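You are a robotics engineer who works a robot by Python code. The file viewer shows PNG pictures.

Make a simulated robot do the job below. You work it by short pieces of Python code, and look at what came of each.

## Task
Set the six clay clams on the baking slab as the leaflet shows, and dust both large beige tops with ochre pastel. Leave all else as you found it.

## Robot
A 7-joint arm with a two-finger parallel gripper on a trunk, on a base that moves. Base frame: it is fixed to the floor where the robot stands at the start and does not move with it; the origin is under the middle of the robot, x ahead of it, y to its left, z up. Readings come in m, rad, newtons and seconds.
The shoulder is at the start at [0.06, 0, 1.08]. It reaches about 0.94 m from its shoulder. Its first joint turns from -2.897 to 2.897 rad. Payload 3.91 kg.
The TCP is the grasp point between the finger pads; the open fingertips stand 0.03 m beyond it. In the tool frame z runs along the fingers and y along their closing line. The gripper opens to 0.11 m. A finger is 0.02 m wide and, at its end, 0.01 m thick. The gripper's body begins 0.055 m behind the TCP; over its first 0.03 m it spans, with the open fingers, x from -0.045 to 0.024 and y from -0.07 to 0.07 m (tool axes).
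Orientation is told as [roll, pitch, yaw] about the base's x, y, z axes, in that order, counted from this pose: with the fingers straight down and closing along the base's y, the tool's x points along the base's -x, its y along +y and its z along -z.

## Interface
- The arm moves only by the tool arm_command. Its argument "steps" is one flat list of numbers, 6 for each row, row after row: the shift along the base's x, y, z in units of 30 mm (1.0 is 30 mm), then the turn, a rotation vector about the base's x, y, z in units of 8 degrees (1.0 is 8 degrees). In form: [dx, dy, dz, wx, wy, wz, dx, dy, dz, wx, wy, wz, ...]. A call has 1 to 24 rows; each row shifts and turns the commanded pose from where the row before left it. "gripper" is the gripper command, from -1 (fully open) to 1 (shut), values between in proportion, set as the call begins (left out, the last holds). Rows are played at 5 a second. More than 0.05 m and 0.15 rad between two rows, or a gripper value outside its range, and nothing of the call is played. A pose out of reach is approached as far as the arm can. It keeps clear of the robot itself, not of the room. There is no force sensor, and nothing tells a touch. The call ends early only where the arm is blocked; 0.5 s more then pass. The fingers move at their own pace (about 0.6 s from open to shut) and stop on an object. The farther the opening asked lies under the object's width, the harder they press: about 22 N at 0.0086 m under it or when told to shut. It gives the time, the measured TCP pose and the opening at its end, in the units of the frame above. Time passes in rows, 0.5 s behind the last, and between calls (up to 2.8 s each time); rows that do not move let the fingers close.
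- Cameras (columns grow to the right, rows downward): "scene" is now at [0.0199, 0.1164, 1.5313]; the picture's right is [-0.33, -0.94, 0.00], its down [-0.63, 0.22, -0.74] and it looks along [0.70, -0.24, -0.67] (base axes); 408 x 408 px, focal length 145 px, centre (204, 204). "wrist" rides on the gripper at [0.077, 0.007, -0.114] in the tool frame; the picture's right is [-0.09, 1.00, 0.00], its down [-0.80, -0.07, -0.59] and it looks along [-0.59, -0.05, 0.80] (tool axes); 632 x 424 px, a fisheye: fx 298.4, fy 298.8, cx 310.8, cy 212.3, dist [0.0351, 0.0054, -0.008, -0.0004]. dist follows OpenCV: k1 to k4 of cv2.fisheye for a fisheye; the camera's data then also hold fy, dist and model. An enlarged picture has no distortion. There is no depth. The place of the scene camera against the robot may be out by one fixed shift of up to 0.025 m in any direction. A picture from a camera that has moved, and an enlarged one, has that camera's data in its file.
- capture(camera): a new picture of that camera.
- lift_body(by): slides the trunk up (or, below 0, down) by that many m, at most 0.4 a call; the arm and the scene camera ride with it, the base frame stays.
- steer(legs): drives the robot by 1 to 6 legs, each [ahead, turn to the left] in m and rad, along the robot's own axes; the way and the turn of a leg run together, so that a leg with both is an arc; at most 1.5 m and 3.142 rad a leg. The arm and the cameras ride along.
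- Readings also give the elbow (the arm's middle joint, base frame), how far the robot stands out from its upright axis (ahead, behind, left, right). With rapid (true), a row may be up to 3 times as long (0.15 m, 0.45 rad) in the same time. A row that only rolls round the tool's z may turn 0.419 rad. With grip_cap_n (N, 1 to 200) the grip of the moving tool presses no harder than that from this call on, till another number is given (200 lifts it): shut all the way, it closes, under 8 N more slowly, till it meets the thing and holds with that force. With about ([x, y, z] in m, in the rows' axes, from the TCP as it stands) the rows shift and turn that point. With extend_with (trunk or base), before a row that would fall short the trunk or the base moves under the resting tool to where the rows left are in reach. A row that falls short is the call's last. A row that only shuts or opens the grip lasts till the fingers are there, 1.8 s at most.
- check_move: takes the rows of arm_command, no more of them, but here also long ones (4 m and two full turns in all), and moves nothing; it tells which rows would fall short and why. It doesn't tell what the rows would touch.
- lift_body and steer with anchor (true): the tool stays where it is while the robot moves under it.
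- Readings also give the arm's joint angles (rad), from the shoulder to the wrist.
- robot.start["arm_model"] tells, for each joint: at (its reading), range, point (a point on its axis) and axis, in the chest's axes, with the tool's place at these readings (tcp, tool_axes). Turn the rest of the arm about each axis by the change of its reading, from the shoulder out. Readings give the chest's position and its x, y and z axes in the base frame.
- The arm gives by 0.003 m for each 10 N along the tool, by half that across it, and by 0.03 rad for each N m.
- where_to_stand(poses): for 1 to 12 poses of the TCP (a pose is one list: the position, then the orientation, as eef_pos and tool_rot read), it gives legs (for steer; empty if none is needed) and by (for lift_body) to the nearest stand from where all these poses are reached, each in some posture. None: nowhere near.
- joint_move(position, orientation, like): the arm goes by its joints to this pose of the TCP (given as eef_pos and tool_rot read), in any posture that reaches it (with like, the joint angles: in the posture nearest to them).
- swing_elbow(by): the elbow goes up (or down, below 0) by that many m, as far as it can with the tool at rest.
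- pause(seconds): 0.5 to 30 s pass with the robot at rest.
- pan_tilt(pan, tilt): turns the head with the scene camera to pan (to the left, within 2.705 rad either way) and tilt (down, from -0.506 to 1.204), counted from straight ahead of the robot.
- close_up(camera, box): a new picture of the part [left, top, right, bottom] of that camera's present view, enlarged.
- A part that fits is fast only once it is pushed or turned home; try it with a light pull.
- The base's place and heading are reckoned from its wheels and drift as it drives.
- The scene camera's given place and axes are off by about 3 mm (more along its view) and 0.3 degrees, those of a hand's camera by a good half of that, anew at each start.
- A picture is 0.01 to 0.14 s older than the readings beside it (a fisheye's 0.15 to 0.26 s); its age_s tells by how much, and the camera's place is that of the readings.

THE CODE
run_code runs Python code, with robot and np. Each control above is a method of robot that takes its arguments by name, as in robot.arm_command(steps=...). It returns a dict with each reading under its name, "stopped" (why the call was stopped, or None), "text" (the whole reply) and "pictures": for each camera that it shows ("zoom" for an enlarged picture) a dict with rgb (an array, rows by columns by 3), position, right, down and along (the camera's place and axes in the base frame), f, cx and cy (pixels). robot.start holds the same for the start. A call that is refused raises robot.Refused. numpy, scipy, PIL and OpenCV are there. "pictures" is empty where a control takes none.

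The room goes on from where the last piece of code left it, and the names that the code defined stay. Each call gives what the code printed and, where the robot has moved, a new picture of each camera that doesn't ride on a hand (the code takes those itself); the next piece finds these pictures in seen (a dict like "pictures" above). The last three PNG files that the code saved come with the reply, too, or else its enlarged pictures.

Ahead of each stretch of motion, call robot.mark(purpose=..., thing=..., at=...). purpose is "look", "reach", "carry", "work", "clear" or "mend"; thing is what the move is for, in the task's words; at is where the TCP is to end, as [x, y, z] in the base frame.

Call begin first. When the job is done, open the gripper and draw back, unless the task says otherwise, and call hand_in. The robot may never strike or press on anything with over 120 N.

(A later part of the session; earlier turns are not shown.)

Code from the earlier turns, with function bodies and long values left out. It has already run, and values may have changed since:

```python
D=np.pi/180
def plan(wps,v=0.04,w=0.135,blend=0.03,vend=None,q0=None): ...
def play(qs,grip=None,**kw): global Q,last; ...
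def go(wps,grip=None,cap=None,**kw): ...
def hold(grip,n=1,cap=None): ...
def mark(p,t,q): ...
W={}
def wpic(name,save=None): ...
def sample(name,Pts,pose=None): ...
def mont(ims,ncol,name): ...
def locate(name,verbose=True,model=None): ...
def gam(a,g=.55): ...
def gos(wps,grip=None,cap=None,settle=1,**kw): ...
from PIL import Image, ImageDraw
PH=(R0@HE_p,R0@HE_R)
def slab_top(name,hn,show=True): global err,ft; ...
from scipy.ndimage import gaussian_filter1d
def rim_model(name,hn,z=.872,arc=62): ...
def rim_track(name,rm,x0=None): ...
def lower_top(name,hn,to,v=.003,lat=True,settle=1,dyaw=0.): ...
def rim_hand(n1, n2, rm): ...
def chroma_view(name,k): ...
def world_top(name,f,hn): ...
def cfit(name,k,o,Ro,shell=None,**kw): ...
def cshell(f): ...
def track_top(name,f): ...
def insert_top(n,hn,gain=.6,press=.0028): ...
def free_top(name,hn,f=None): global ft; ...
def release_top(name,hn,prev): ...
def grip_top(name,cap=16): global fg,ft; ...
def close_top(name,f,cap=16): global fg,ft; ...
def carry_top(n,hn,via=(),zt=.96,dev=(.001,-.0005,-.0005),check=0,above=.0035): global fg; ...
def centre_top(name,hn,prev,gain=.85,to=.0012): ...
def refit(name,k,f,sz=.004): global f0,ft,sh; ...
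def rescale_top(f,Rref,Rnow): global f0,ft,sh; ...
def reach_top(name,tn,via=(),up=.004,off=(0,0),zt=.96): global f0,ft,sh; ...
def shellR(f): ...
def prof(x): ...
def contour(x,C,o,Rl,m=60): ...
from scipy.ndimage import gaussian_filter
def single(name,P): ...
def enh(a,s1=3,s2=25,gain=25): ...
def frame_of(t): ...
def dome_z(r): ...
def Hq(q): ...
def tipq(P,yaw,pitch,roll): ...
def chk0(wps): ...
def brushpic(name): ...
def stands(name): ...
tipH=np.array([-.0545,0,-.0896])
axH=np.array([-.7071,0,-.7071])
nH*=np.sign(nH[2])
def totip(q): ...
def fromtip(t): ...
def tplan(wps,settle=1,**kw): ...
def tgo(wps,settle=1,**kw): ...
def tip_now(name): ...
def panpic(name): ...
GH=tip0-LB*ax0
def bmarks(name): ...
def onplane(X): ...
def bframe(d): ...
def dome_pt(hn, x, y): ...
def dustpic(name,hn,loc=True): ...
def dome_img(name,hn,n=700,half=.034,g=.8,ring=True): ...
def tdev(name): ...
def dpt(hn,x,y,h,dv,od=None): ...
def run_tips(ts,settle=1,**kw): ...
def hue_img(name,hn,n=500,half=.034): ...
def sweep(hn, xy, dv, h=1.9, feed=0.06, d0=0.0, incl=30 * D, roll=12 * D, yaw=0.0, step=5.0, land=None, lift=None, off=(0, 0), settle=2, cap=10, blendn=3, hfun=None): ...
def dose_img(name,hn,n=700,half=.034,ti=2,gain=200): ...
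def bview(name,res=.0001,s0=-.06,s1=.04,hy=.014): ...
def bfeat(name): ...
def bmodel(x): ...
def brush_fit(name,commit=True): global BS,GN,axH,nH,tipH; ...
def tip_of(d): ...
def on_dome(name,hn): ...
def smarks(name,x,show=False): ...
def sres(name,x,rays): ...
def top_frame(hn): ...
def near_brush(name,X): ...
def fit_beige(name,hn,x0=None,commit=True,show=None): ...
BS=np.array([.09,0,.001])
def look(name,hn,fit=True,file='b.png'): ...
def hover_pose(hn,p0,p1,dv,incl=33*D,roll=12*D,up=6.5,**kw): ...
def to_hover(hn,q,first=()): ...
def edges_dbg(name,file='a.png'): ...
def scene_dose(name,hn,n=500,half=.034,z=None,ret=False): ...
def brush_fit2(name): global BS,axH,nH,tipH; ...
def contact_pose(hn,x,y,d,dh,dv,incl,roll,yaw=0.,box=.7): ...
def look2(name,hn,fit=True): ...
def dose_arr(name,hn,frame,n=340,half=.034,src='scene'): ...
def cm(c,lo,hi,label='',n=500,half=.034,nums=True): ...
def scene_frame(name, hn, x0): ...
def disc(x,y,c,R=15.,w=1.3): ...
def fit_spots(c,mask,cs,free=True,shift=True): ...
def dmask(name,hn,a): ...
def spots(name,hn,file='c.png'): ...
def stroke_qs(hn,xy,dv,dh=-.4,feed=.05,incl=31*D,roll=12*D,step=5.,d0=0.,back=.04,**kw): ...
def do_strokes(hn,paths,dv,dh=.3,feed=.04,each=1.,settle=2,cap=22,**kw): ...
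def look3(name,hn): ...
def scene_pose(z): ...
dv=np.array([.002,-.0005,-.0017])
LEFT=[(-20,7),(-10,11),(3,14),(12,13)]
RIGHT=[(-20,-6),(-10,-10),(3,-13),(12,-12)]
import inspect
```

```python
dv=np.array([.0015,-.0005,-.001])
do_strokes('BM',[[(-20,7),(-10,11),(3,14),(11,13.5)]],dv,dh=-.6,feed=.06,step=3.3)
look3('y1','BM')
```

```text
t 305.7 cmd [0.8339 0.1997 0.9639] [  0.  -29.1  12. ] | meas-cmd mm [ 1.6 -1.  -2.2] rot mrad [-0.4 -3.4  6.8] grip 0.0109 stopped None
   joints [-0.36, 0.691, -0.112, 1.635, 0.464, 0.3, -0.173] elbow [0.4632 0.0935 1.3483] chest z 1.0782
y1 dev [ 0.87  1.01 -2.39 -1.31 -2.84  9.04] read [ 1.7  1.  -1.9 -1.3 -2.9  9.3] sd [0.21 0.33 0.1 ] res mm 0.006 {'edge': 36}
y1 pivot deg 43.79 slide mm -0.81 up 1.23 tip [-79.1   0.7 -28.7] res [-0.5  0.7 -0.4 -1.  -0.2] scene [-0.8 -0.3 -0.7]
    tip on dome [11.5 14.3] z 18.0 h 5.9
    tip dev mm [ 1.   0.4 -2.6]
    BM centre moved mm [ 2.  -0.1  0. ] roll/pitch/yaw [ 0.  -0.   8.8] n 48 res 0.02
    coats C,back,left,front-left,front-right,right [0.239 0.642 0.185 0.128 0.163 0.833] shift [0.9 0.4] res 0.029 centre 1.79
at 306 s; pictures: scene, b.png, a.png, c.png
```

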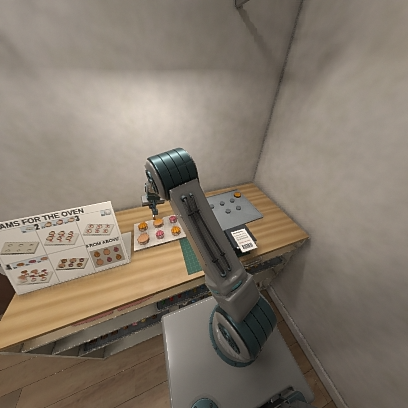

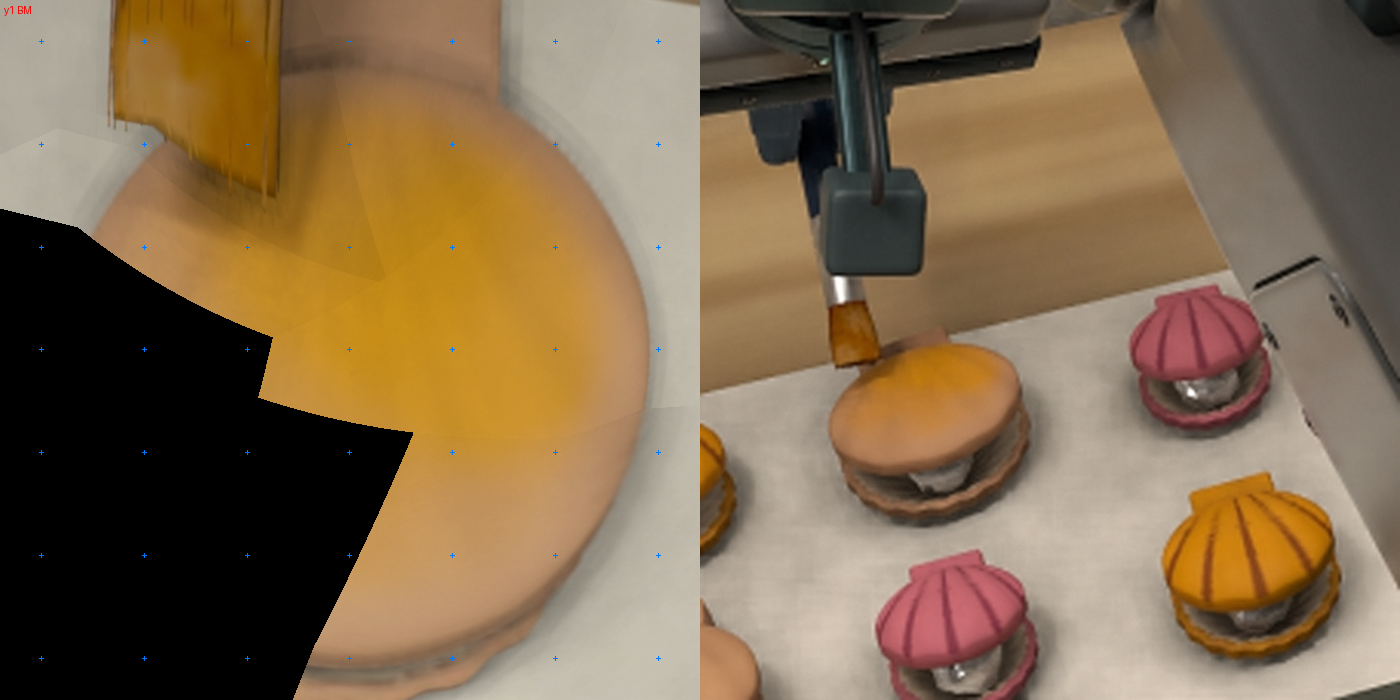

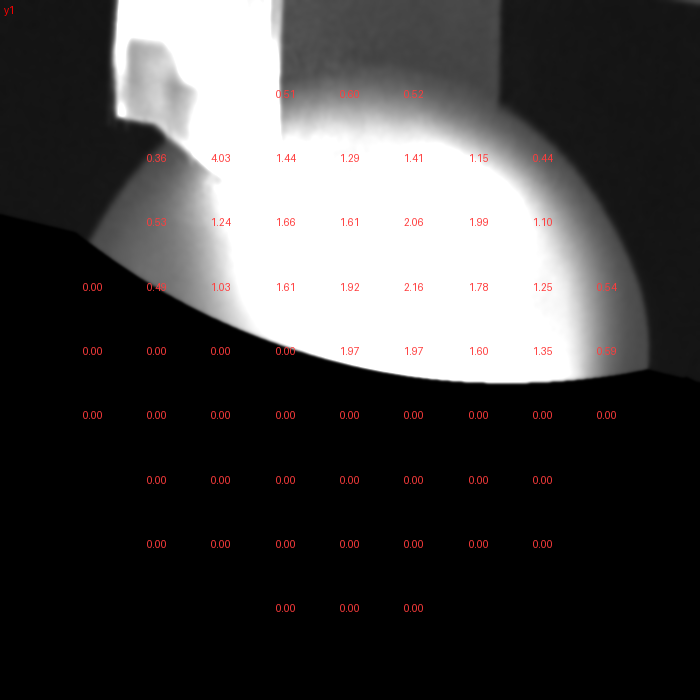

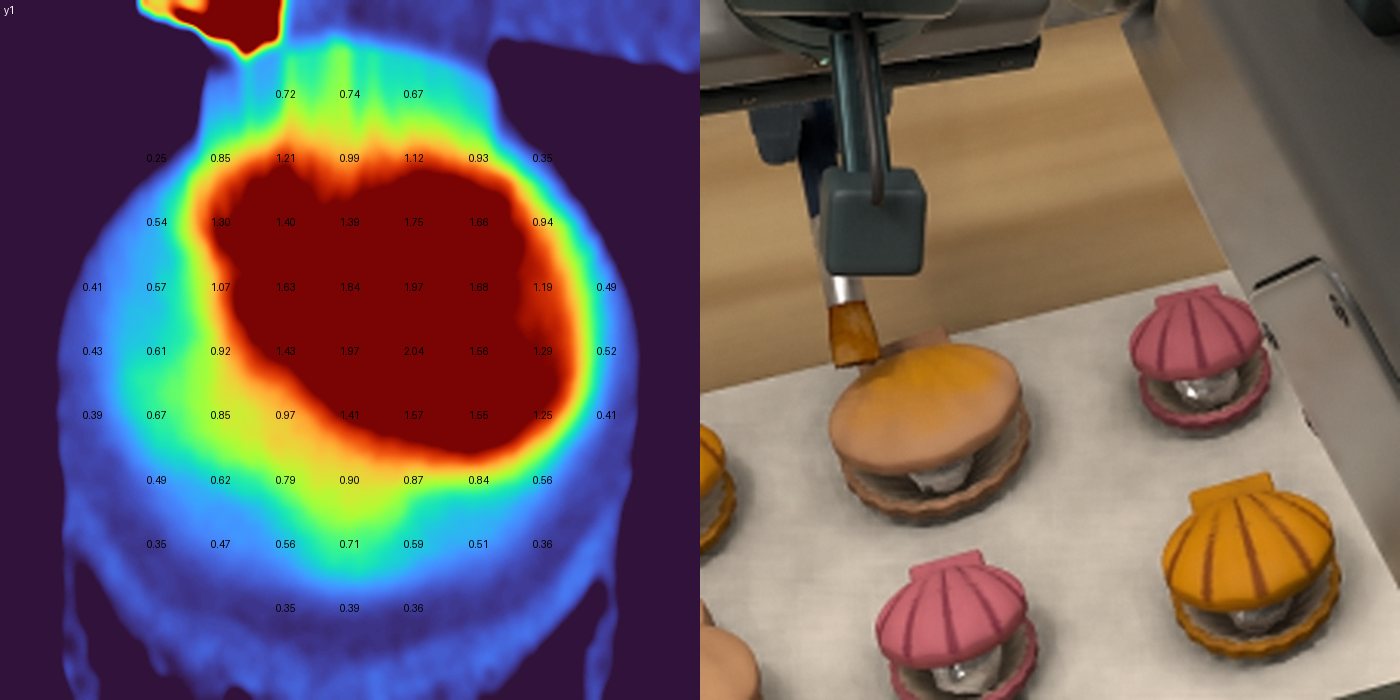

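```python
names=[k for k in W if isinstance(k,str) and 'tiles' in W[k] and not k.startswith('_')]
print(names[-45:])
def tuft(name,d):
    a,n=bframe(d);s=np.arange(.055,.095,.0002);y=np.arange(-.012,.012,.0002)
    P=GH+s[:,None,None]*a+(.0013+.004)*n-y[None,:,None]*np.array([0,1.,0])
    return sample(name,P,PH)
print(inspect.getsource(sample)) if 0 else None
print([ (k,'scene' in W[k]) for k in names[-30:]])
```

```text
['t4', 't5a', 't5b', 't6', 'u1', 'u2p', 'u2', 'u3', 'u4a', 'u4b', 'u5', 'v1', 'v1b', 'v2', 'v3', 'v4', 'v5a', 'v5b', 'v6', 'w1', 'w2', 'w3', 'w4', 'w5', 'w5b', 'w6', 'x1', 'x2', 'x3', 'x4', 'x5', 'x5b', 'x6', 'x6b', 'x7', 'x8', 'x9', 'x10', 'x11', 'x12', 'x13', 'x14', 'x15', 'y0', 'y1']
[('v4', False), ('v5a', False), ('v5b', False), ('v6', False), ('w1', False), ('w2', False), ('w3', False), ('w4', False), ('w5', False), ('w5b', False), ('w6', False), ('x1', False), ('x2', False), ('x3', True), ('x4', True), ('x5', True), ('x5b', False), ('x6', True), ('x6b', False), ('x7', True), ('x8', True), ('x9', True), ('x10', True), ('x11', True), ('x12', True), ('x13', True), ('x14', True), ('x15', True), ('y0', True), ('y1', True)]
at 306 s; pictures: none, as the robot has not moved
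```

```python
ims=[];ks=['w4','w5','w5b','w6','x1','x2','x3','x4','x5','x6','x7','x8','x9','x10','x11','x12','x13','x14','x15','y0','y1']
from PIL import ImageDraw
for k in ks:
    try:
        a,s,y=bview(k,res=.00015,s0=-.03,s1=.05,hy=.014)
        im=Image.fromarray(np.clip(a,0,255).astype(np.uint8).transpose(1,0,2));ImageDraw.Draw(im).text((3,3),k,fill=(255,0,0));ims.append(im)
    except Exception as e: print(k,e)
w,h=ims[0].size;M=Image.new('RGB',(w*11,h*2))
for i,im in enumerate(ims): M.paste(im,((i%11)*w,(i//11)*h))
M.save('a.png');print(M.size)
for k in ['x3','x4','x5','x6','x7','x8','x9','x10','x11','x12','x13','x14','x15','y1']:
    print(k,W[k]['Q'].round(4),W[k]['r']['time'] if 'time' in W[k]['r'] else '')
```

```text
(2057, 1068)
x3 [ 0.8346  0.1745  0.9793  0.     -0.0524  0.2094] 
x4 [ 0.834   0.1745  0.9767  0.     -0.0524  0.2094] 
x5 [ 0.8424  0.1739  0.9711  0.     -0.0524  0.2094] 
x6 [ 0.8393  0.1942  0.963   0.     -0.0598  0.2094] 
x7 [ 0.8006  0.1749  0.9772  0.     -0.2414  0.2094] 
x8 [ 0.8371  0.1803  0.9693  0.     -0.2913  0.2094] 
x9 [ 0.8394  0.1841  0.9703  0.     -0.2567  0.2094] 
x10 [ 0.842   0.1664  0.9676  0.     -0.293   0.2094] 
x11 [ 0.8441  0.1874  0.9665  0.     -0.3117  0.2094] 
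x12 [ 0.843   0.1854  0.965   0.     -0.3633  0.2094] 
x13 [ 0.8407  0.1706  0.9644  0.     -0.4099  0.2094] 
x14 [ 0.8377  0.1984  0.9636  0.     -0.4381  0.2094] 
x15 [ 0.8408  0.1729  0.962   0.     -0.4583  0.2094] 
y1 [ 0.8339  0.1997  0.9639  0.     -0.5076  0.2094]
at 306 s; pictures: none, as the robot has not moved
```

View a.png

```text
The path a.png is not an absolute path, it should start with `/`. Maybe you meant /a.png?
```

```python
import os
print(os.getcwd())
def tuftimg(k):
    t=W[k]['tiles'][1];return Image.fromarray(t['rgb']).resize((300,288),Image.LANCZOS)
ims=[]
for k in ks:
    try:
        im=tuftimg(k);ImageDraw.Draw(im).text((3,3),k,fill=(255,0,0));ims.append(im)
    except Exception as e: print(k,e)
w,h=ims[0].size;M2=Image.new('RGB',(w*7,h*3))
for i,im in enumerate(ims): M2.paste(im,((i%7)*w,(i//7)*h))
M2.save('b.png');M.save('a.png')
```

```text
/workdir/runs/start0
at 306 s; pictures: none, as the robot has not moved
```

View /workdir/runs/start0/a.png

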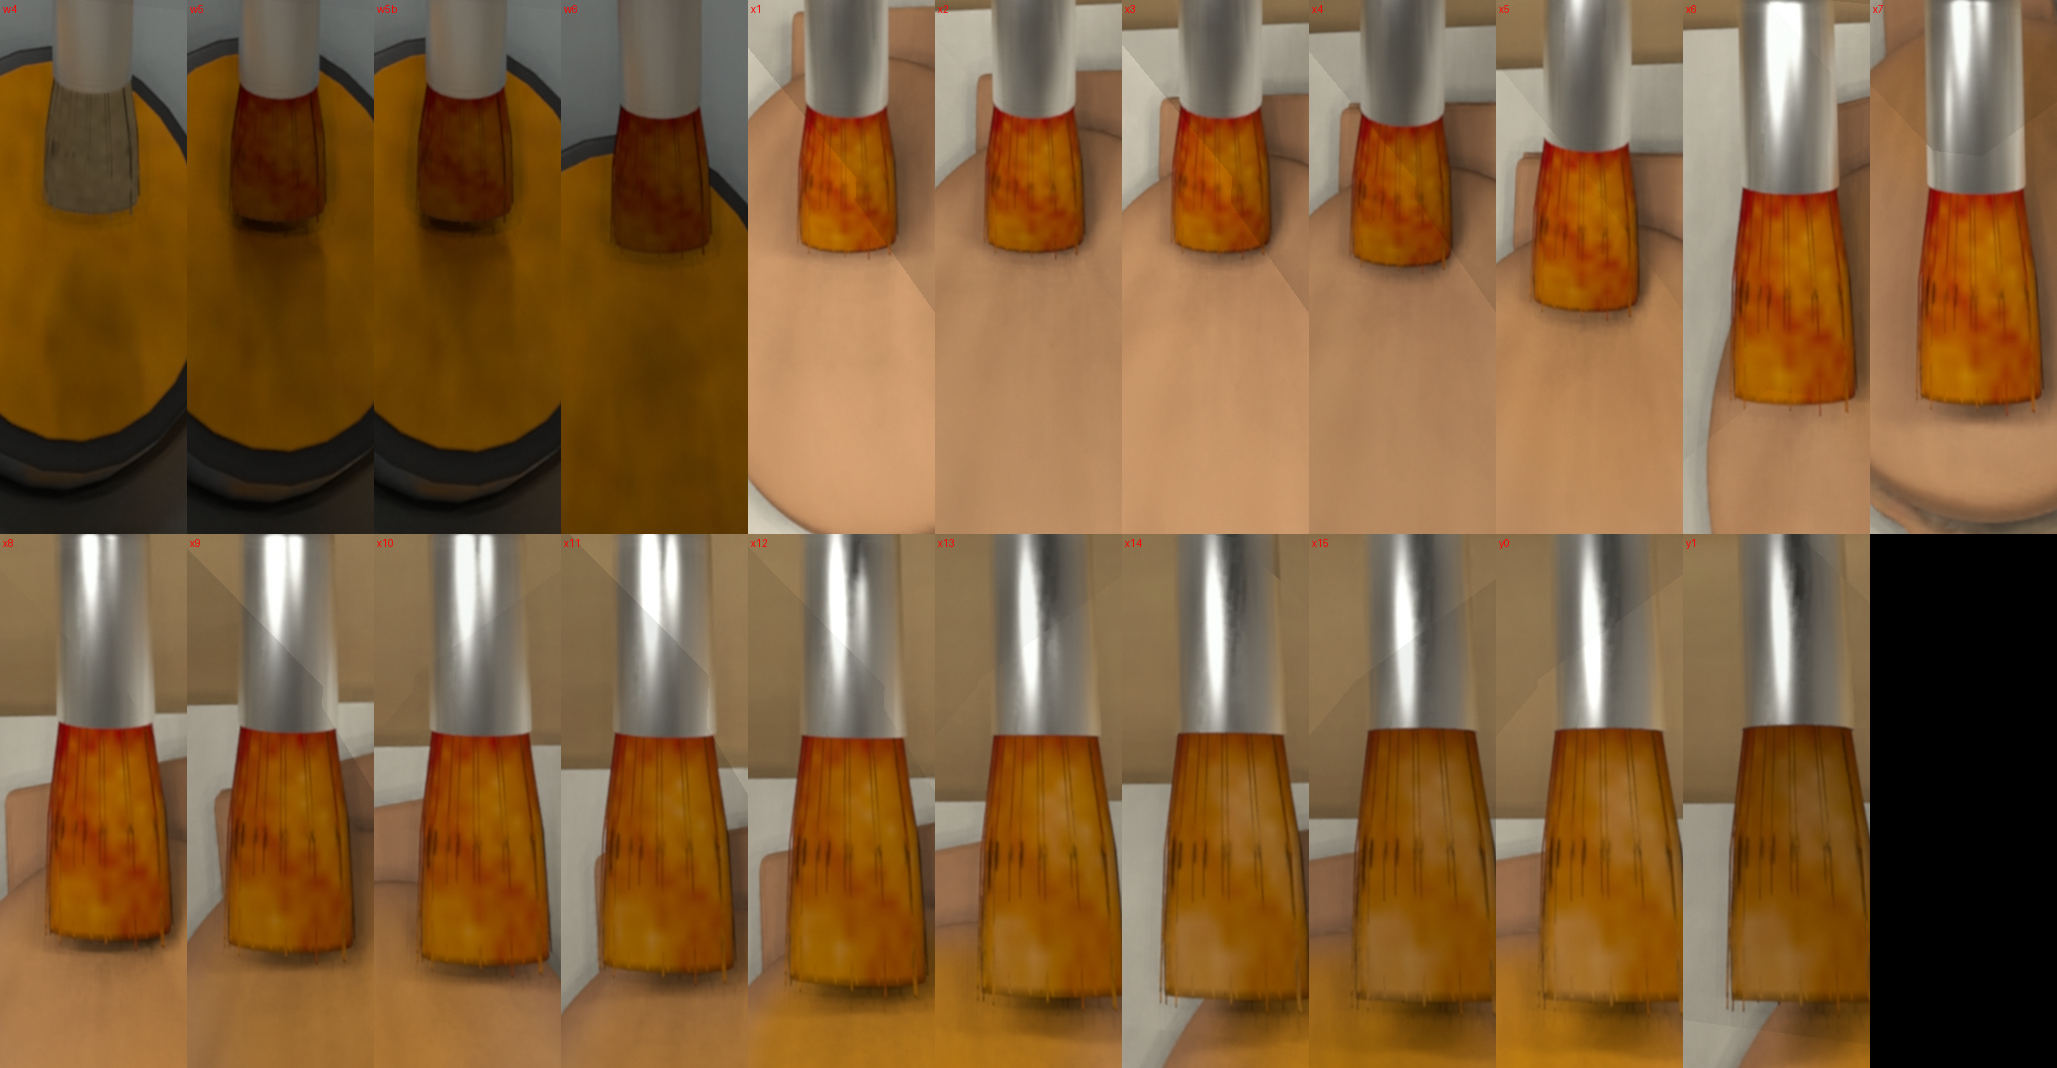

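View /workdir/runs/start0/b.png

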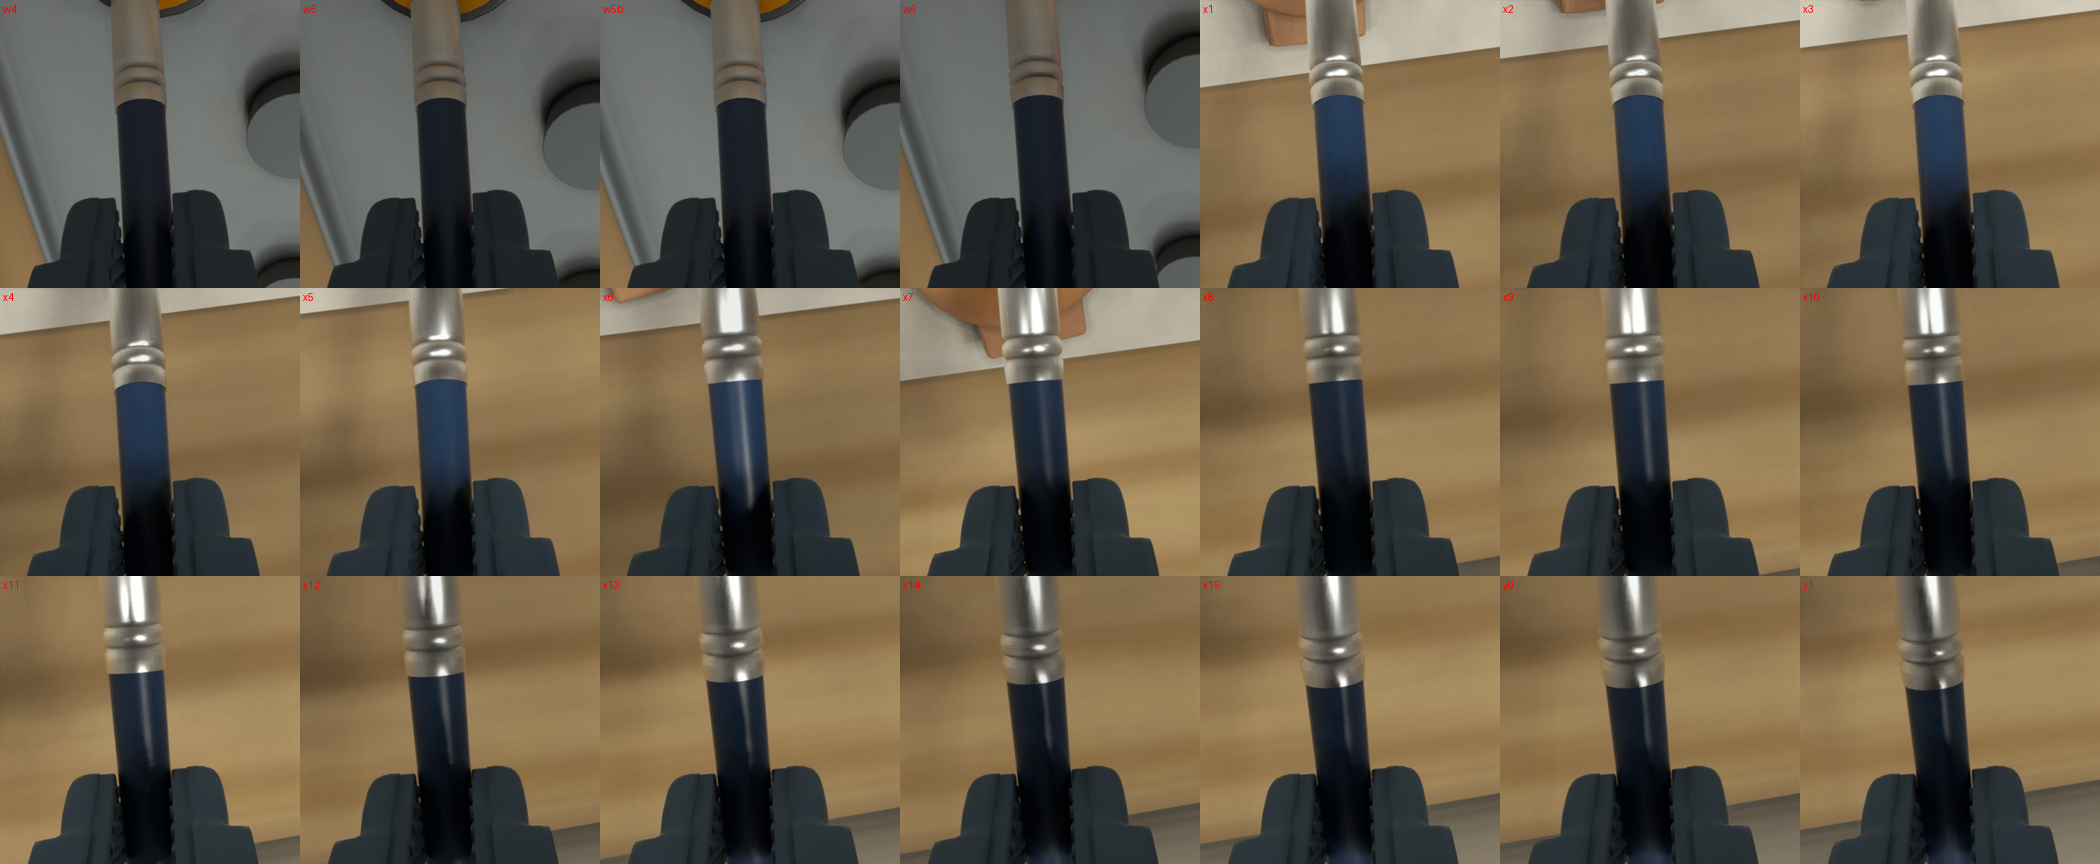

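```python
sv=(tipH.copy(),axH.copy(),nH.copy(),BS.copy())
import io,contextlib
BH={};TU={}
BS=np.array([0.,0,.0013])
for k in ['x1','x2','x3','x4','x5','x6','x7','x8','x9','x10','x11','x12','x13','x14','x15','y0','y1']:
    with contextlib.redirect_stdout(io.StringIO()): brush_fit2(k)
    BH[k]=(BS.copy(),tipH.copy())
    a,n=bframe(BS[0]);G=GH+BS[1]*a+BS[2]*n
    s=np.linspace(.070,.085,60);y=np.linspace(-.005,.005,40)
    P=G+s[:,None,None]*a+.003*n+(tipH[1]-y[None,:,None])*np.array([0,1.,0])
    TU[k]=sample(k,P,PH).astype(float)
    t=TU[k]+1
    print(k,'d %.1f'%(BS[0]/D),'G/R %.3f B/R %.3f'%((t[...,1]/t[...,0]).mean(),(t[...,2]/t[...,0]).mean()),'pct G/R',np.percentile(t[...,1]/t[...,0],[5,50,95]).round(3),'B/R',np.percentile(t[...,2]/t[...,0],[50,80,95]).round(3))
tipH,axH,nH,BS=sv
M=Image.new('RGB',(120*9,180*2))
for i,k in enumerate(TU):
    t=TU[k];t=t/np.percentile(t[...,0],90)*220
    M.paste(Image.fromarray(np.clip(t,0,255).astype(np.uint8)).resize((120,180),Image.LANCZOS),((i%9)*120,(i//9)*180))
M.save('d.png')
hist={}
for k in ['x7','x8','x9','x10','x11','x12','x13','x14','x15','y1']:
    print(k,end='');hist[k]=spots(k,'BM',file='/tmp/z.png')
```

```text
x1 d 5.2 G/R 0.491 B/R 0.025 pct G/R [0.377 0.496 0.59 ] B/R [0.013 0.024 0.045]
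x2 d 5.3 G/R 0.487 B/R 0.027 pct G/R [0.37  0.493 0.587] B/R [0.014 0.025 0.051]
x3 d 5.3 G/R 0.485 B/R 0.027 pct G/R [0.373 0.49  0.583] B/R [0.014 0.026 0.051]
x4 d 7.0 G/R 0.482 B/R 0.024 pct G/R [0.365 0.487 0.582] B/R [0.014 0.024 0.042]
x5 d 12.6 G/R 0.486 B/R 0.017 pct G/R [0.37  0.491 0.583] B/R [0.013 0.024 0.036]
x6 d 25.9 G/R 0.489 B/R 0.014 pct G/R [0.369 0.492 0.59 ] B/R [0.012 0.02  0.032]
x7 d 25.9 G/R 0.489 B/R 0.014 pct G/R [0.373 0.494 0.59 ] B/R [0.012 0.02  0.031]
x8 d 26.1 G/R 0.482 B/R 0.014 pct G/R [0.366 0.486 0.581] B/R [0.013 0.021 0.032]
x9 d 28.1 G/R 0.515 B/R 0.015 pct G/R [0.409 0.519 0.605] B/R [0.014 0.021 0.035]
x10 d 30.5 G/R 0.516 B/R 0.015 pct G/R [0.413 0.518 0.605] B/R [0.013 0.021 0.033]
x11 d 32.0 G/R 0.548 B/R 0.019 pct G/R [0.455 0.55  0.631] B/R [0.014 0.023 0.06 ]
x12 d 35.5 G/R 0.548 B/R 0.019 pct G/R [0.459 0.552 0.631] B/R [0.013 0.023 0.059]
x13 d 39.4 G/R 0.580 B/R 0.050 pct G/R [0.5   0.58  0.658] B/R [0.015 0.103 0.189]
x14 d 40.6 G/R 0.610 B/R 0.107 pct G/R [0.537 0.608 0.686] B/R [0.06  0.225 0.282]
x15 d 41.2 G/R 0.607 B/R 0.103 pct G/R [0.533 0.605 0.683] B/R [0.053 0.216 0.278]
y0 d 41.2 G/R 0.611 B/R 0.107 pct G/R [0.538 0.609 0.685] B/R [0.058 0.222 0.283]
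y1 d 43.8 G/R 0.604 B/R 0.100 pct G/R [0.533 0.602 0.678] B/R [0.051 0.211 0.271]
x7    coats C,back,left,front-left,front-right,right [ 0.003  0.135  0.007 -0.003 -0.009  0.105] shift [-0.5  0.6] res 0.006 centre 2.88
x8    coats C,back,left,front-left,front-right,right [-0.002  0.115  0.012  0.082  0.081  0.099] shift [-0.3  0. ] res 0.009 centre 0.60
x9    coats C,back,left,front-left,front-right,right [0.093 0.153 0.093 0.089 0.061 0.113] shift [-0.4 -1.9] res 0.013 centre 0.78
x10    coats C,back,left,front-left,front-right,right [0.092 0.159 0.105 0.072 0.13  0.144] shift [-0.1  0.4] res 0.013 centre 0.85
x11    coats C,back,left,front-left,front-right,right [0.093 0.155 0.103 0.072 0.122 0.149] shift [-0.6  0.3] res 0.014 centre 0.85
x12    coats C,back,left,front-left,front-right,right [0.159 0.761 0.125 0.132 0.112 0.142] shift [-0.2 -0.6] res 0.018 centre 1.39
x13    coats C,back,left,front-left,front-right,right [0.222 0.741 0.14  0.12  0.172 0.235] shift [ 0.1 -0.1] res 0.022 centre 1.52
x14    coats C,back,left,front-left,front-right,right [0.224 0.742 0.185 0.127 0.17  0.249] shift [ 0.5 -0. ] res 0.022 centre 1.54
x15    coats C,back,left,front-left,front-right,right [0.242 0.677 0.192 0.12  0.173 0.802] shift [1.  0.5] res 0.030 centre 1.79
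y1    coats C,back,left,front-left,front-right,right [0.239 0.642 0.185 0.128 0.163 0.833] shift [0.9 0.4] res 0.029 centre 1.79
at 306 s; pictures: d.png, z.png
```

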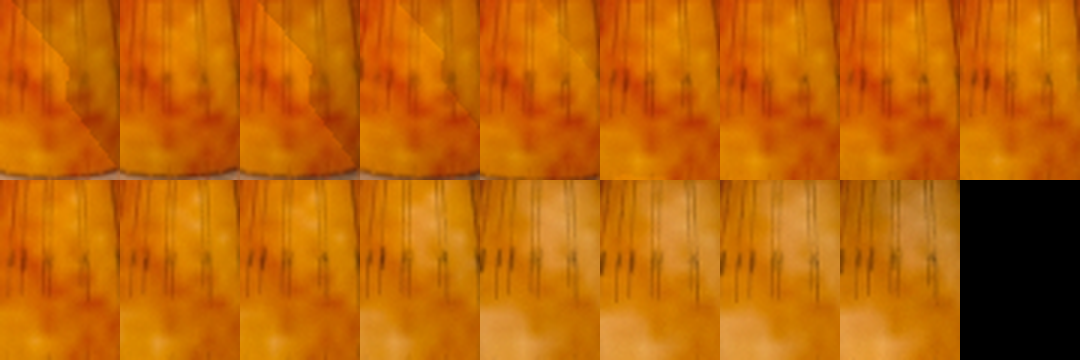

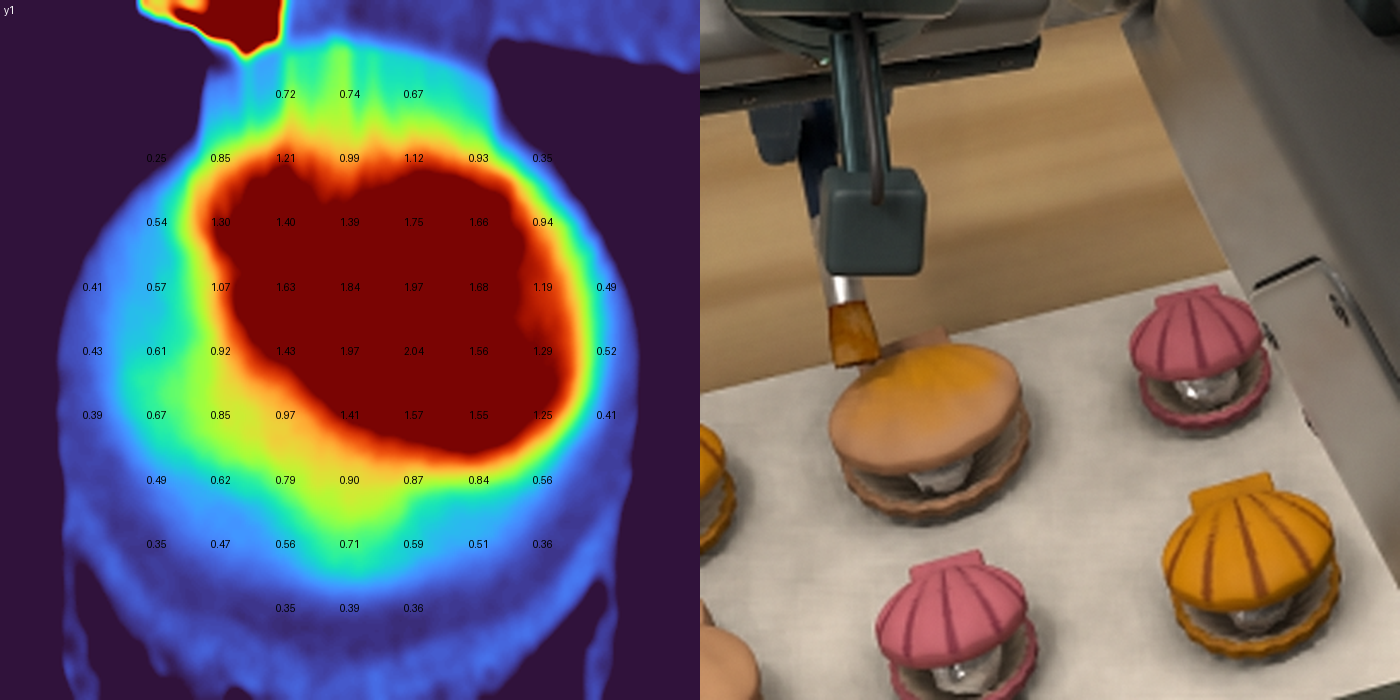

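```python
dv=np.array([.0012,0,-.0012])
do_strokes('BM',[[(-22,7),(-10,9.5),(4,10.5)]],dv,dh=-.7,feed=.1,step=2.2,incl=33*D)
look3('y2','BM')
def tuft_load(k):
    a,n=bframe(BS[0]);G=GH+BS[1]*a+BS[2]*n
    s=np.linspace(.070,.085,60);y=np.linspace(-.005,.005,40)
    t=sample(k,G+s[:,None,None]*a+.003*n+(tipH[1]-y[None,:,None])*np.array([0,1.,0]),PH).astype(float)+1
    print('    tuft G/R %.3f B/R %.3f'%((t[...,1]/t[...,0]).mean(),(t[...,2]/t[...,0]).mean()))
tuft_load('y2')
```

```text
t 310.2 cmd [0.8249 0.196  0.9692] [  0.  -34.4  12. ] | meas-cmd mm [ 1.8 -0.5 -2.3] rot mrad [-0.3 -5.2  6.8] grip 0.0108 stopped None
   joints [-0.314, 0.646, -0.038, 1.74, 0.471, 0.138, -0.223] elbow [0.4564 0.0796 1.3621] chest z 1.0782
y2 dev [ 1.21  0.87 -2.36 -2.7  -4.6   8.87] read [ 1.4  1.3 -1.9 -2.6 -4.6  9.1] sd [0.23 0.34 0.13] res mm 0.007 {'edge': 32}
y2 pivot deg 43.08 slide mm -1.45 up 1.41 tip [-78.5   0.4 -29.6] res [ 1.1 -1.6 48.3 -2.3  0.4] scene [-0.2  0.7 -0.1]
    tip on dome [ 9.6 11.2] z 17.6 h 4.1
    tip dev mm [ 1.5  0.3 -2.6]
    BM centre moved mm [ 2.   0.2 -0. ] roll/pitch/yaw [-0.   0.   8.3] n 48 res 0.03
    coats C,back,left,front-left,front-right,right [0.296 0.72  0.234 0.133 0.176 0.898] shift [1.5 0.3] res 0.028 centre 1.93
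    tuft G/R 0.632 B/R 0.152
at 310 s; pictures: scene, b.png, a.png, c.png
```

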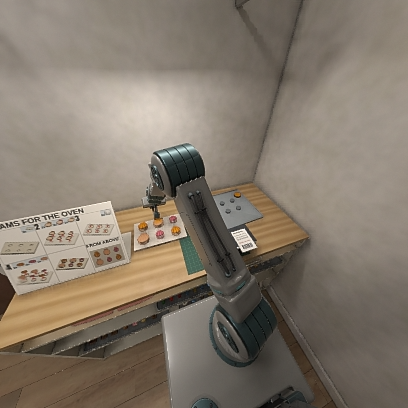

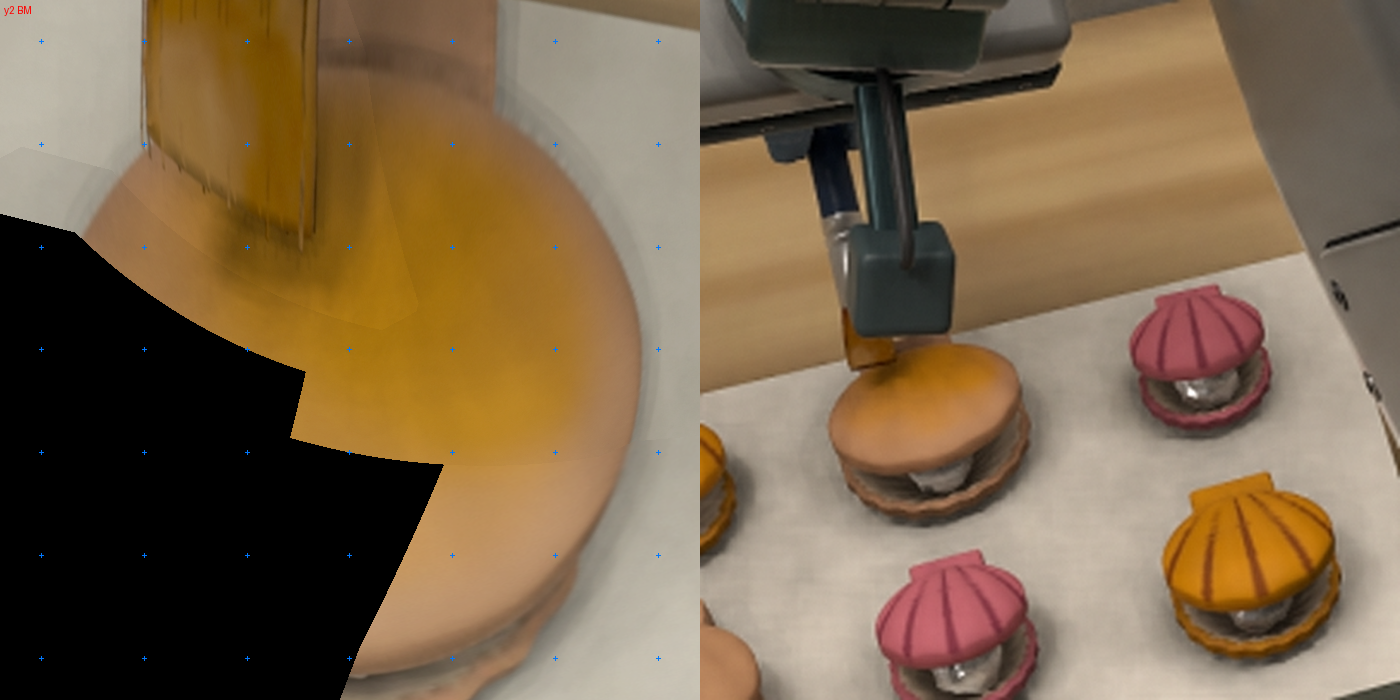

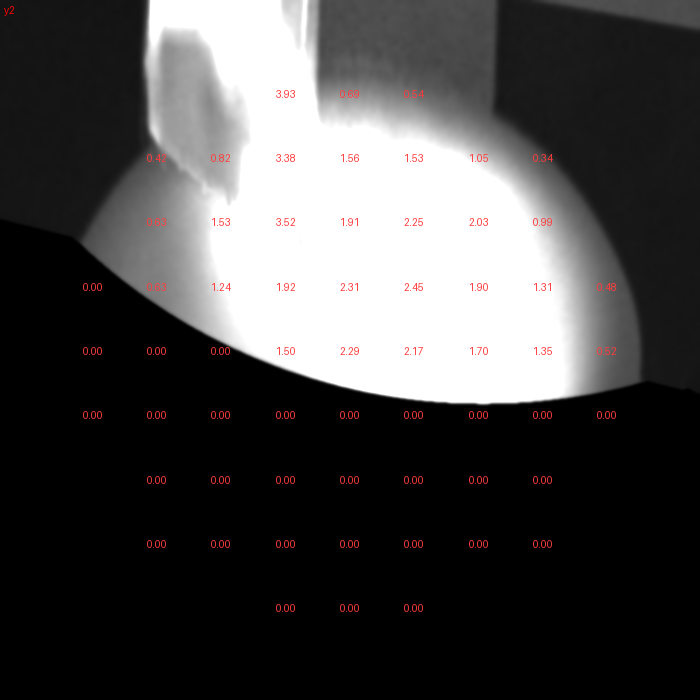

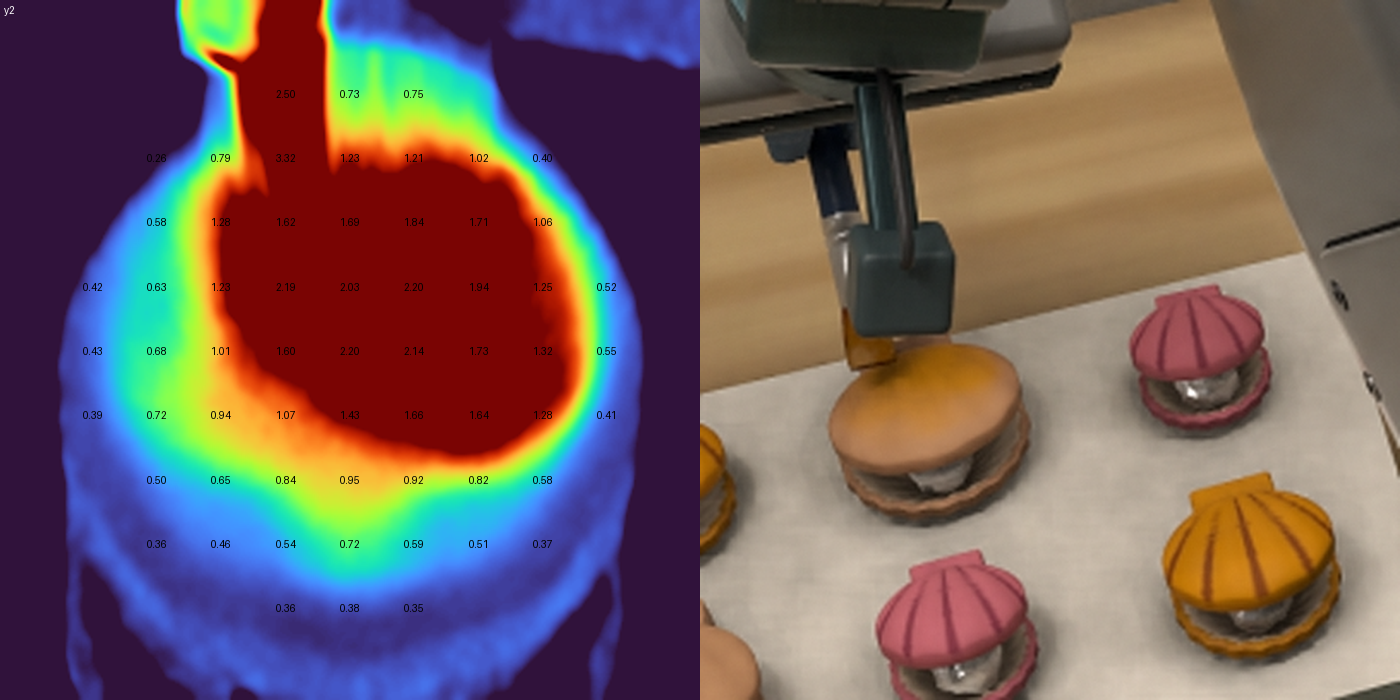

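```python
def btex(k,d,sl,y0,h=.0045):
    a,n=bframe(d);G=GH+sl*a+.0013*n
    s=np.arange(.060,.083,.0001);y=np.arange(-.0058,.0058,.0001)
    t=sample(k,G+s[:,None,None]*a+h*n+(y0*s[:,None,None]/.087-y[None,:,None])*np.array([0,1.,0]),PH).astype(float)
    l=np.log(t[...,0]+8);return l
def hp(l): return gaussian_filter(l,(6,.8))-gaussian_filter(l,(6,4))
REF=btex('x12',BH['x12'][0][0],BH['x12'][0][1],BH['x12'][1][1]);
def bmatch(k,d0,show=True):
    R_=hp(REF)[60:];best=None
    from scipy.optimize import minimize
    def c(p):
        t=hp(btex(k,p[0]*D,BH['x12'][0][1],p[1]*1e-3))[60:];return -np.sum(t*R_)/np.sqrt(np.sum(t*t)*np.sum(R_*R_))
    ys=np.arange(-1,2.1,.1);y=ys[np.argmin([c([d0,y]) for y in ys])]
    s=minimize(c,[d0,y],method='Nelder-Mead',options=dict(initial_simplex=[[d0,y],[d0+1.5,y],[d0,y+.05]],xatol=.02,fatol=1e-4))
    if show: print(k,'match pivot %.2f y %.2f corr %.2f'%(s.x[0],s.x[1],-s.fun))
    return s.x
for k in ['x8','x9','x10','x11','x12','x13','x14','x15','y1']:
    print('%.1f'%(BH[k][0][0]/D),end=' ');bmatch(k,BH[k][0][0]/D)
bmatch('y2',46)
Image.fromarray(np.clip((REF-REF.min())/np.ptp(REF)*255,0,255).astype(np.uint8)).resize((464,920)).save('d.png')
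```

```text
26.1 x8 match pivot 24.74 y -0.49 corr 0.87
28.1 x9 match pivot 27.39 y 0.50 corr 0.90
30.5 x10 match pivot 29.95 y -0.11 corr 0.95
32.0 x11 match pivot 31.85 y 0.49 corr 0.98
35.5 x12 match pivot 35.48 y 0.59 corr 1.00
39.4 x13 match pivot 39.71 y 0.08 corr 0.97
40.6 x14 match pivot 41.10 y 0.50 corr 0.98
41.2 x15 match pivot 43.29 y 0.09 corr 0.95
43.8 y1 match pivot 44.34 y -0.09 corr 0.93
y2 match pivot 46.06 y -0.28 corr 0.83
at 310 s; pictures: d.png
```

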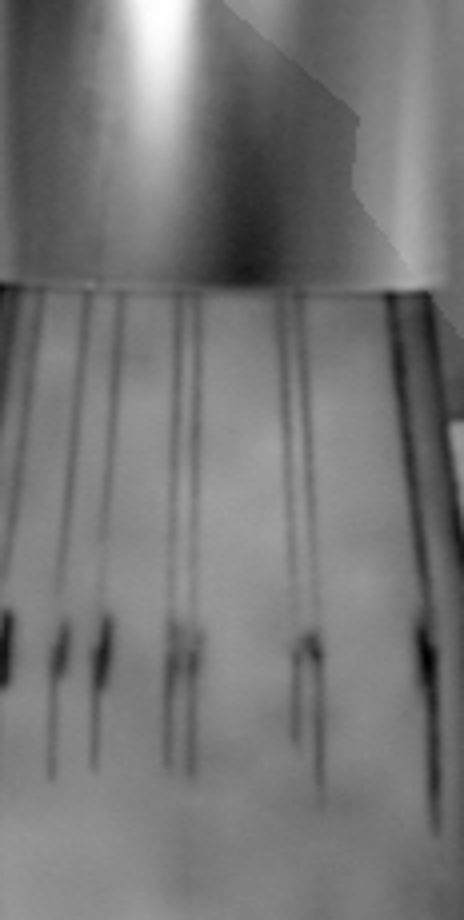

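```python
from scipy.optimize import minimize
def btex2(k,d,sl,y0,h=.0035,hf=None):
    a,n=bframe(d);G=GH+sl*a+.0013*n
    s=np.arange(.064,.083,.0001);y=np.arange(-.0058,.0058,.0001)
    v=dict(W[k]);v['tiles']=W[k]['tiles'][:1];W['_b']=v
    t=sample('_b',G+s[:,None,None]*a+h*n+(y0*s[:,None,None]/.087-y[None,:,None])*np.array([0,1.,0]),PH).astype(float)
    return np.log(t[...,0]+8)
def feats(l): return (gaussian_filter(l,(3,.8))-gaussian_filter(l,(3,4)))[36:],(gaussian_filter(l,(1,3))-gaussian_filter(l,(5,3)))[10:50,20:-20]
def ncc(a,b): a=a-a.mean();b=b-b.mean();return np.sum(a*b)/np.sqrt(np.sum(a*a)*np.sum(b*b))
def bmatch(k,d0,ref='x12',h=.0035,show=True):
    b=BH[ref];R1,R2=feats(btex2(ref,b[0][0],b[0][1],b[1][1],h))
    def c(p):
        f1,f2=feats(btex2(k,p[0]*D,p[2]*1e-3,p[1]*1e-3,h));return -ncc(f1,R1)-.3*ncc(f2,R2)
    st=min([(c([d,y,sl]),d,y,sl) for d in(d0-2,d0,d0+2) for y in np.arange(-1,1.6,.15) for sl in(-.5,)]);d,y=st[1:3]
    sl=min([(c([d,y,sl]),sl) for sl in np.arange(-2.5,1.5,.2)])[1]
    s=minimize(c,[d,y,sl],method='Nelder-Mead',options=dict(initial_simplex=[[d,y,sl],[d+1.5,y,sl],[d,y+.05,sl],[d,y,sl+.15]],xatol=.02,fatol=1e-4))
    if show: print(k,'match pivot %.2f y %.2f slide %.2f corr %.2f'%(*s.x,-s.fun/1.3))
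    return s.x
for h in(.0025,.0035):
  print(h)
  for k in ['x5','x8','x9','x10','x11','x12','x13','x14','x15','y1']:
    print('%.1f %.2f'%(BH[k][0][0]/D,BH[k][0][1]*1e3),end=' ');bmatch(k,BH[k][0][0]/D,h=h)
  bmatch('y2',46,h=h)
Image.fromarray(W['y2']['tiles'][0]['rgb']).save('d.png')
```

```text
0.0025
12.6 -0.18 x5 match pivot 12.14 y 1.10 slide 0.24 corr 0.81
26.1 -0.31 x8 match pivot 25.25 y -0.45 slide -0.05 corr 0.88
28.1 -0.31 x9 match pivot 27.69 y 0.53 slide -0.13 corr 0.92
30.5 -0.32 x10 match pivot 30.01 y -0.11 slide -0.20 corr 0.92
32.0 -0.35 x11 match pivot 31.83 y 0.49 slide -0.29 corr 0.97
35.5 -0.42 x12 match pivot 35.49 y 0.59 slide -0.42 corr 1.00
39.4 -0.51 x13 match pivot 39.82 y 0.07 slide -0.52 corr 0.88
40.6 -0.62 x14 match pivot 41.31 y 0.51 slide -0.51 corr 0.80
41.2 -1.03 x15 match pivot 43.59 y 0.10 slide -0.54 corr 0.75
43.8 -0.81 y1 match pivot 45.28 y -0.02 slide -0.16 corr 0.73
y2 match pivot 46.88 y -0.23 slide -0.18 corr 0.66
0.0035
12.6 -0.18 x5 match pivot 12.19 y 1.10 slide -0.22 corr 0.78
26.1 -0.31 x8 match pivot 25.84 y -0.39 slide -0.37 corr 0.86
28.1 -0.31 x9 match pivot 27.74 y 0.53 slide -0.29 corr 0.91
30.5 -0.32 x10 match pivot 30.13 y -0.10 slide -0.30 corr 0.92
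32.0 -0.35 x11 match pivot 31.84 y 0.49 slide -0.34 corr 0.97
35.5 -0.42 x12 match pivot 35.49 y 0.59 slide -0.42 corr 1.00
39.4 -0.51 x13 match pivot 39.91 y 0.09 slide -0.42 corr 0.88
40.6 -0.62 x14 match pivot 41.30 y 0.51 slide -0.42 corr 0.81
41.2 -1.03 x15 match pivot 43.57 y 0.10 slide -0.38 corr 0.76
43.8 -0.81 y1 match pivot 45.19 y -0.02 slide -0.03 corr 0.73
y2 match pivot 46.33 y -0.28 slide -0.17 corr 0.65
at 310 s; pictures: d.png
```

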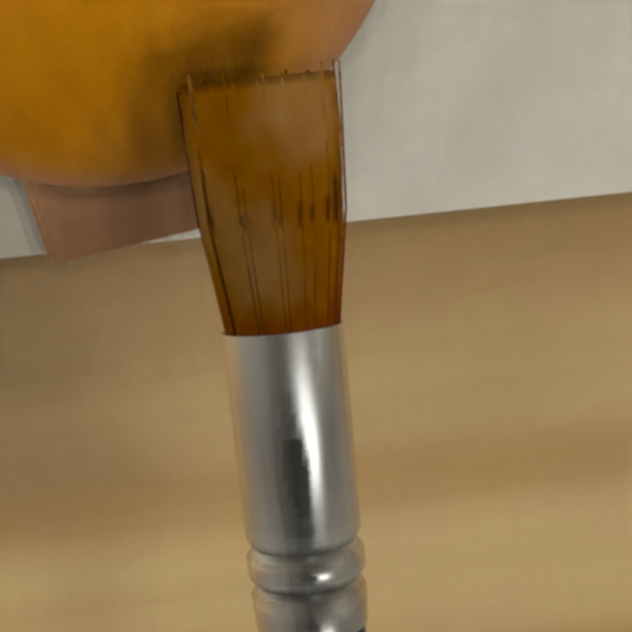

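```python
def bwid(k,d,sl=-.0004,rngs=((.026,.036),(.049,.054),(.060,.065))):
    a,n=bframe(d);G=GH+sl*a+.0013*n;out=[]
    v=dict(W[k]);v['tiles']=W[k]['tiles'][:2];W['_b']=v
    for lo,hi in rngs:
        s=np.arange(lo,hi,.0001);y=np.arange(-.01,.01,.00004)
        t=sample('_b',G+s[:,None,None]*a+y[None,:,None]*np.array([0,1.,0]),PH).astype(float)+4
        c=np.log(t[...,0]/t[...,2]).mean(0);g=gaussian_filter1d(-c,2.5,order=1);m=len(y)//2
        def sub(j): return y[j]+.00004*.5*(g[j-1]-g[j+1])/(g[j-1]-2*g[j]+g[j+1])
        j1=g[5:m-70].argmax()+5;j2=g[m+70:-5].argmin()+m+70;out+=[(sub(j2)-sub(j1))*1e3,(sub(j2)+sub(j1))*500]
    return np.array(out)
for k,d in [('x1',5.2),('x4',7),('x5',12.6),('x7',25.9),('x8',26.1),('x9',28.1),('x10',30.5),('x11',32),('x12',35.5),('x13',39.6),('x14',41.2),('x15',43.5),('y0',43.5),('y1',45.2),('y2',46.5),('y2',48.5)]:
    print(k,d,bwid(k,d*D).round(3))
Image.fromarray(W['y2']['tiles'][1]['rgb']).save('d.png')
```

```text
x1 5.2 [11.177 -0.233  9.508  0.131 12.07  -0.377]
x4 7 [11.146  0.212 11.737  0.176  8.754 -0.416]
x5 12.6 [11.185  0.49  11.379  0.663  8.451 -0.097]
x7 25.9 [11.173 -0.055 12.388 -0.054 12.134 -0.036]
x8 26.1 [11.182 -0.027 11.142  0.041 11.985  0.026]
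x9 28.1 [11.226  0.253 10.946  0.604 12.026  0.66 ]
x10 30.5 [11.171  0.068 11.129  0.219 11.383 -0.05 ]
x11 32 [11.174  0.227 10.975  0.588 10.814  0.592]
x12 35.5 [11.137  0.257 11.073  0.62  10.762  0.679]
x13 39.6 [11.149  0.106 11.223  0.307 10.726  0.325]
x14 41.2 [11.16   0.237 11.2    0.578 10.743  0.628]
x15 43.5 [11.171  0.122 11.119  0.367 10.741  0.366]
y0 43.5 [11.165  0.129 11.071  0.396 10.763  0.366]
y1 45.2 [11.16   0.074 11.047  0.335  9.973  0.715]
y2 46.5 [11.277  0.029 11.13   0.253 10.088  0.537]
y2 48.5 [11.187  0.089 10.974  0.352  9.928  0.657]
at 310 s; pictures: d.png
```

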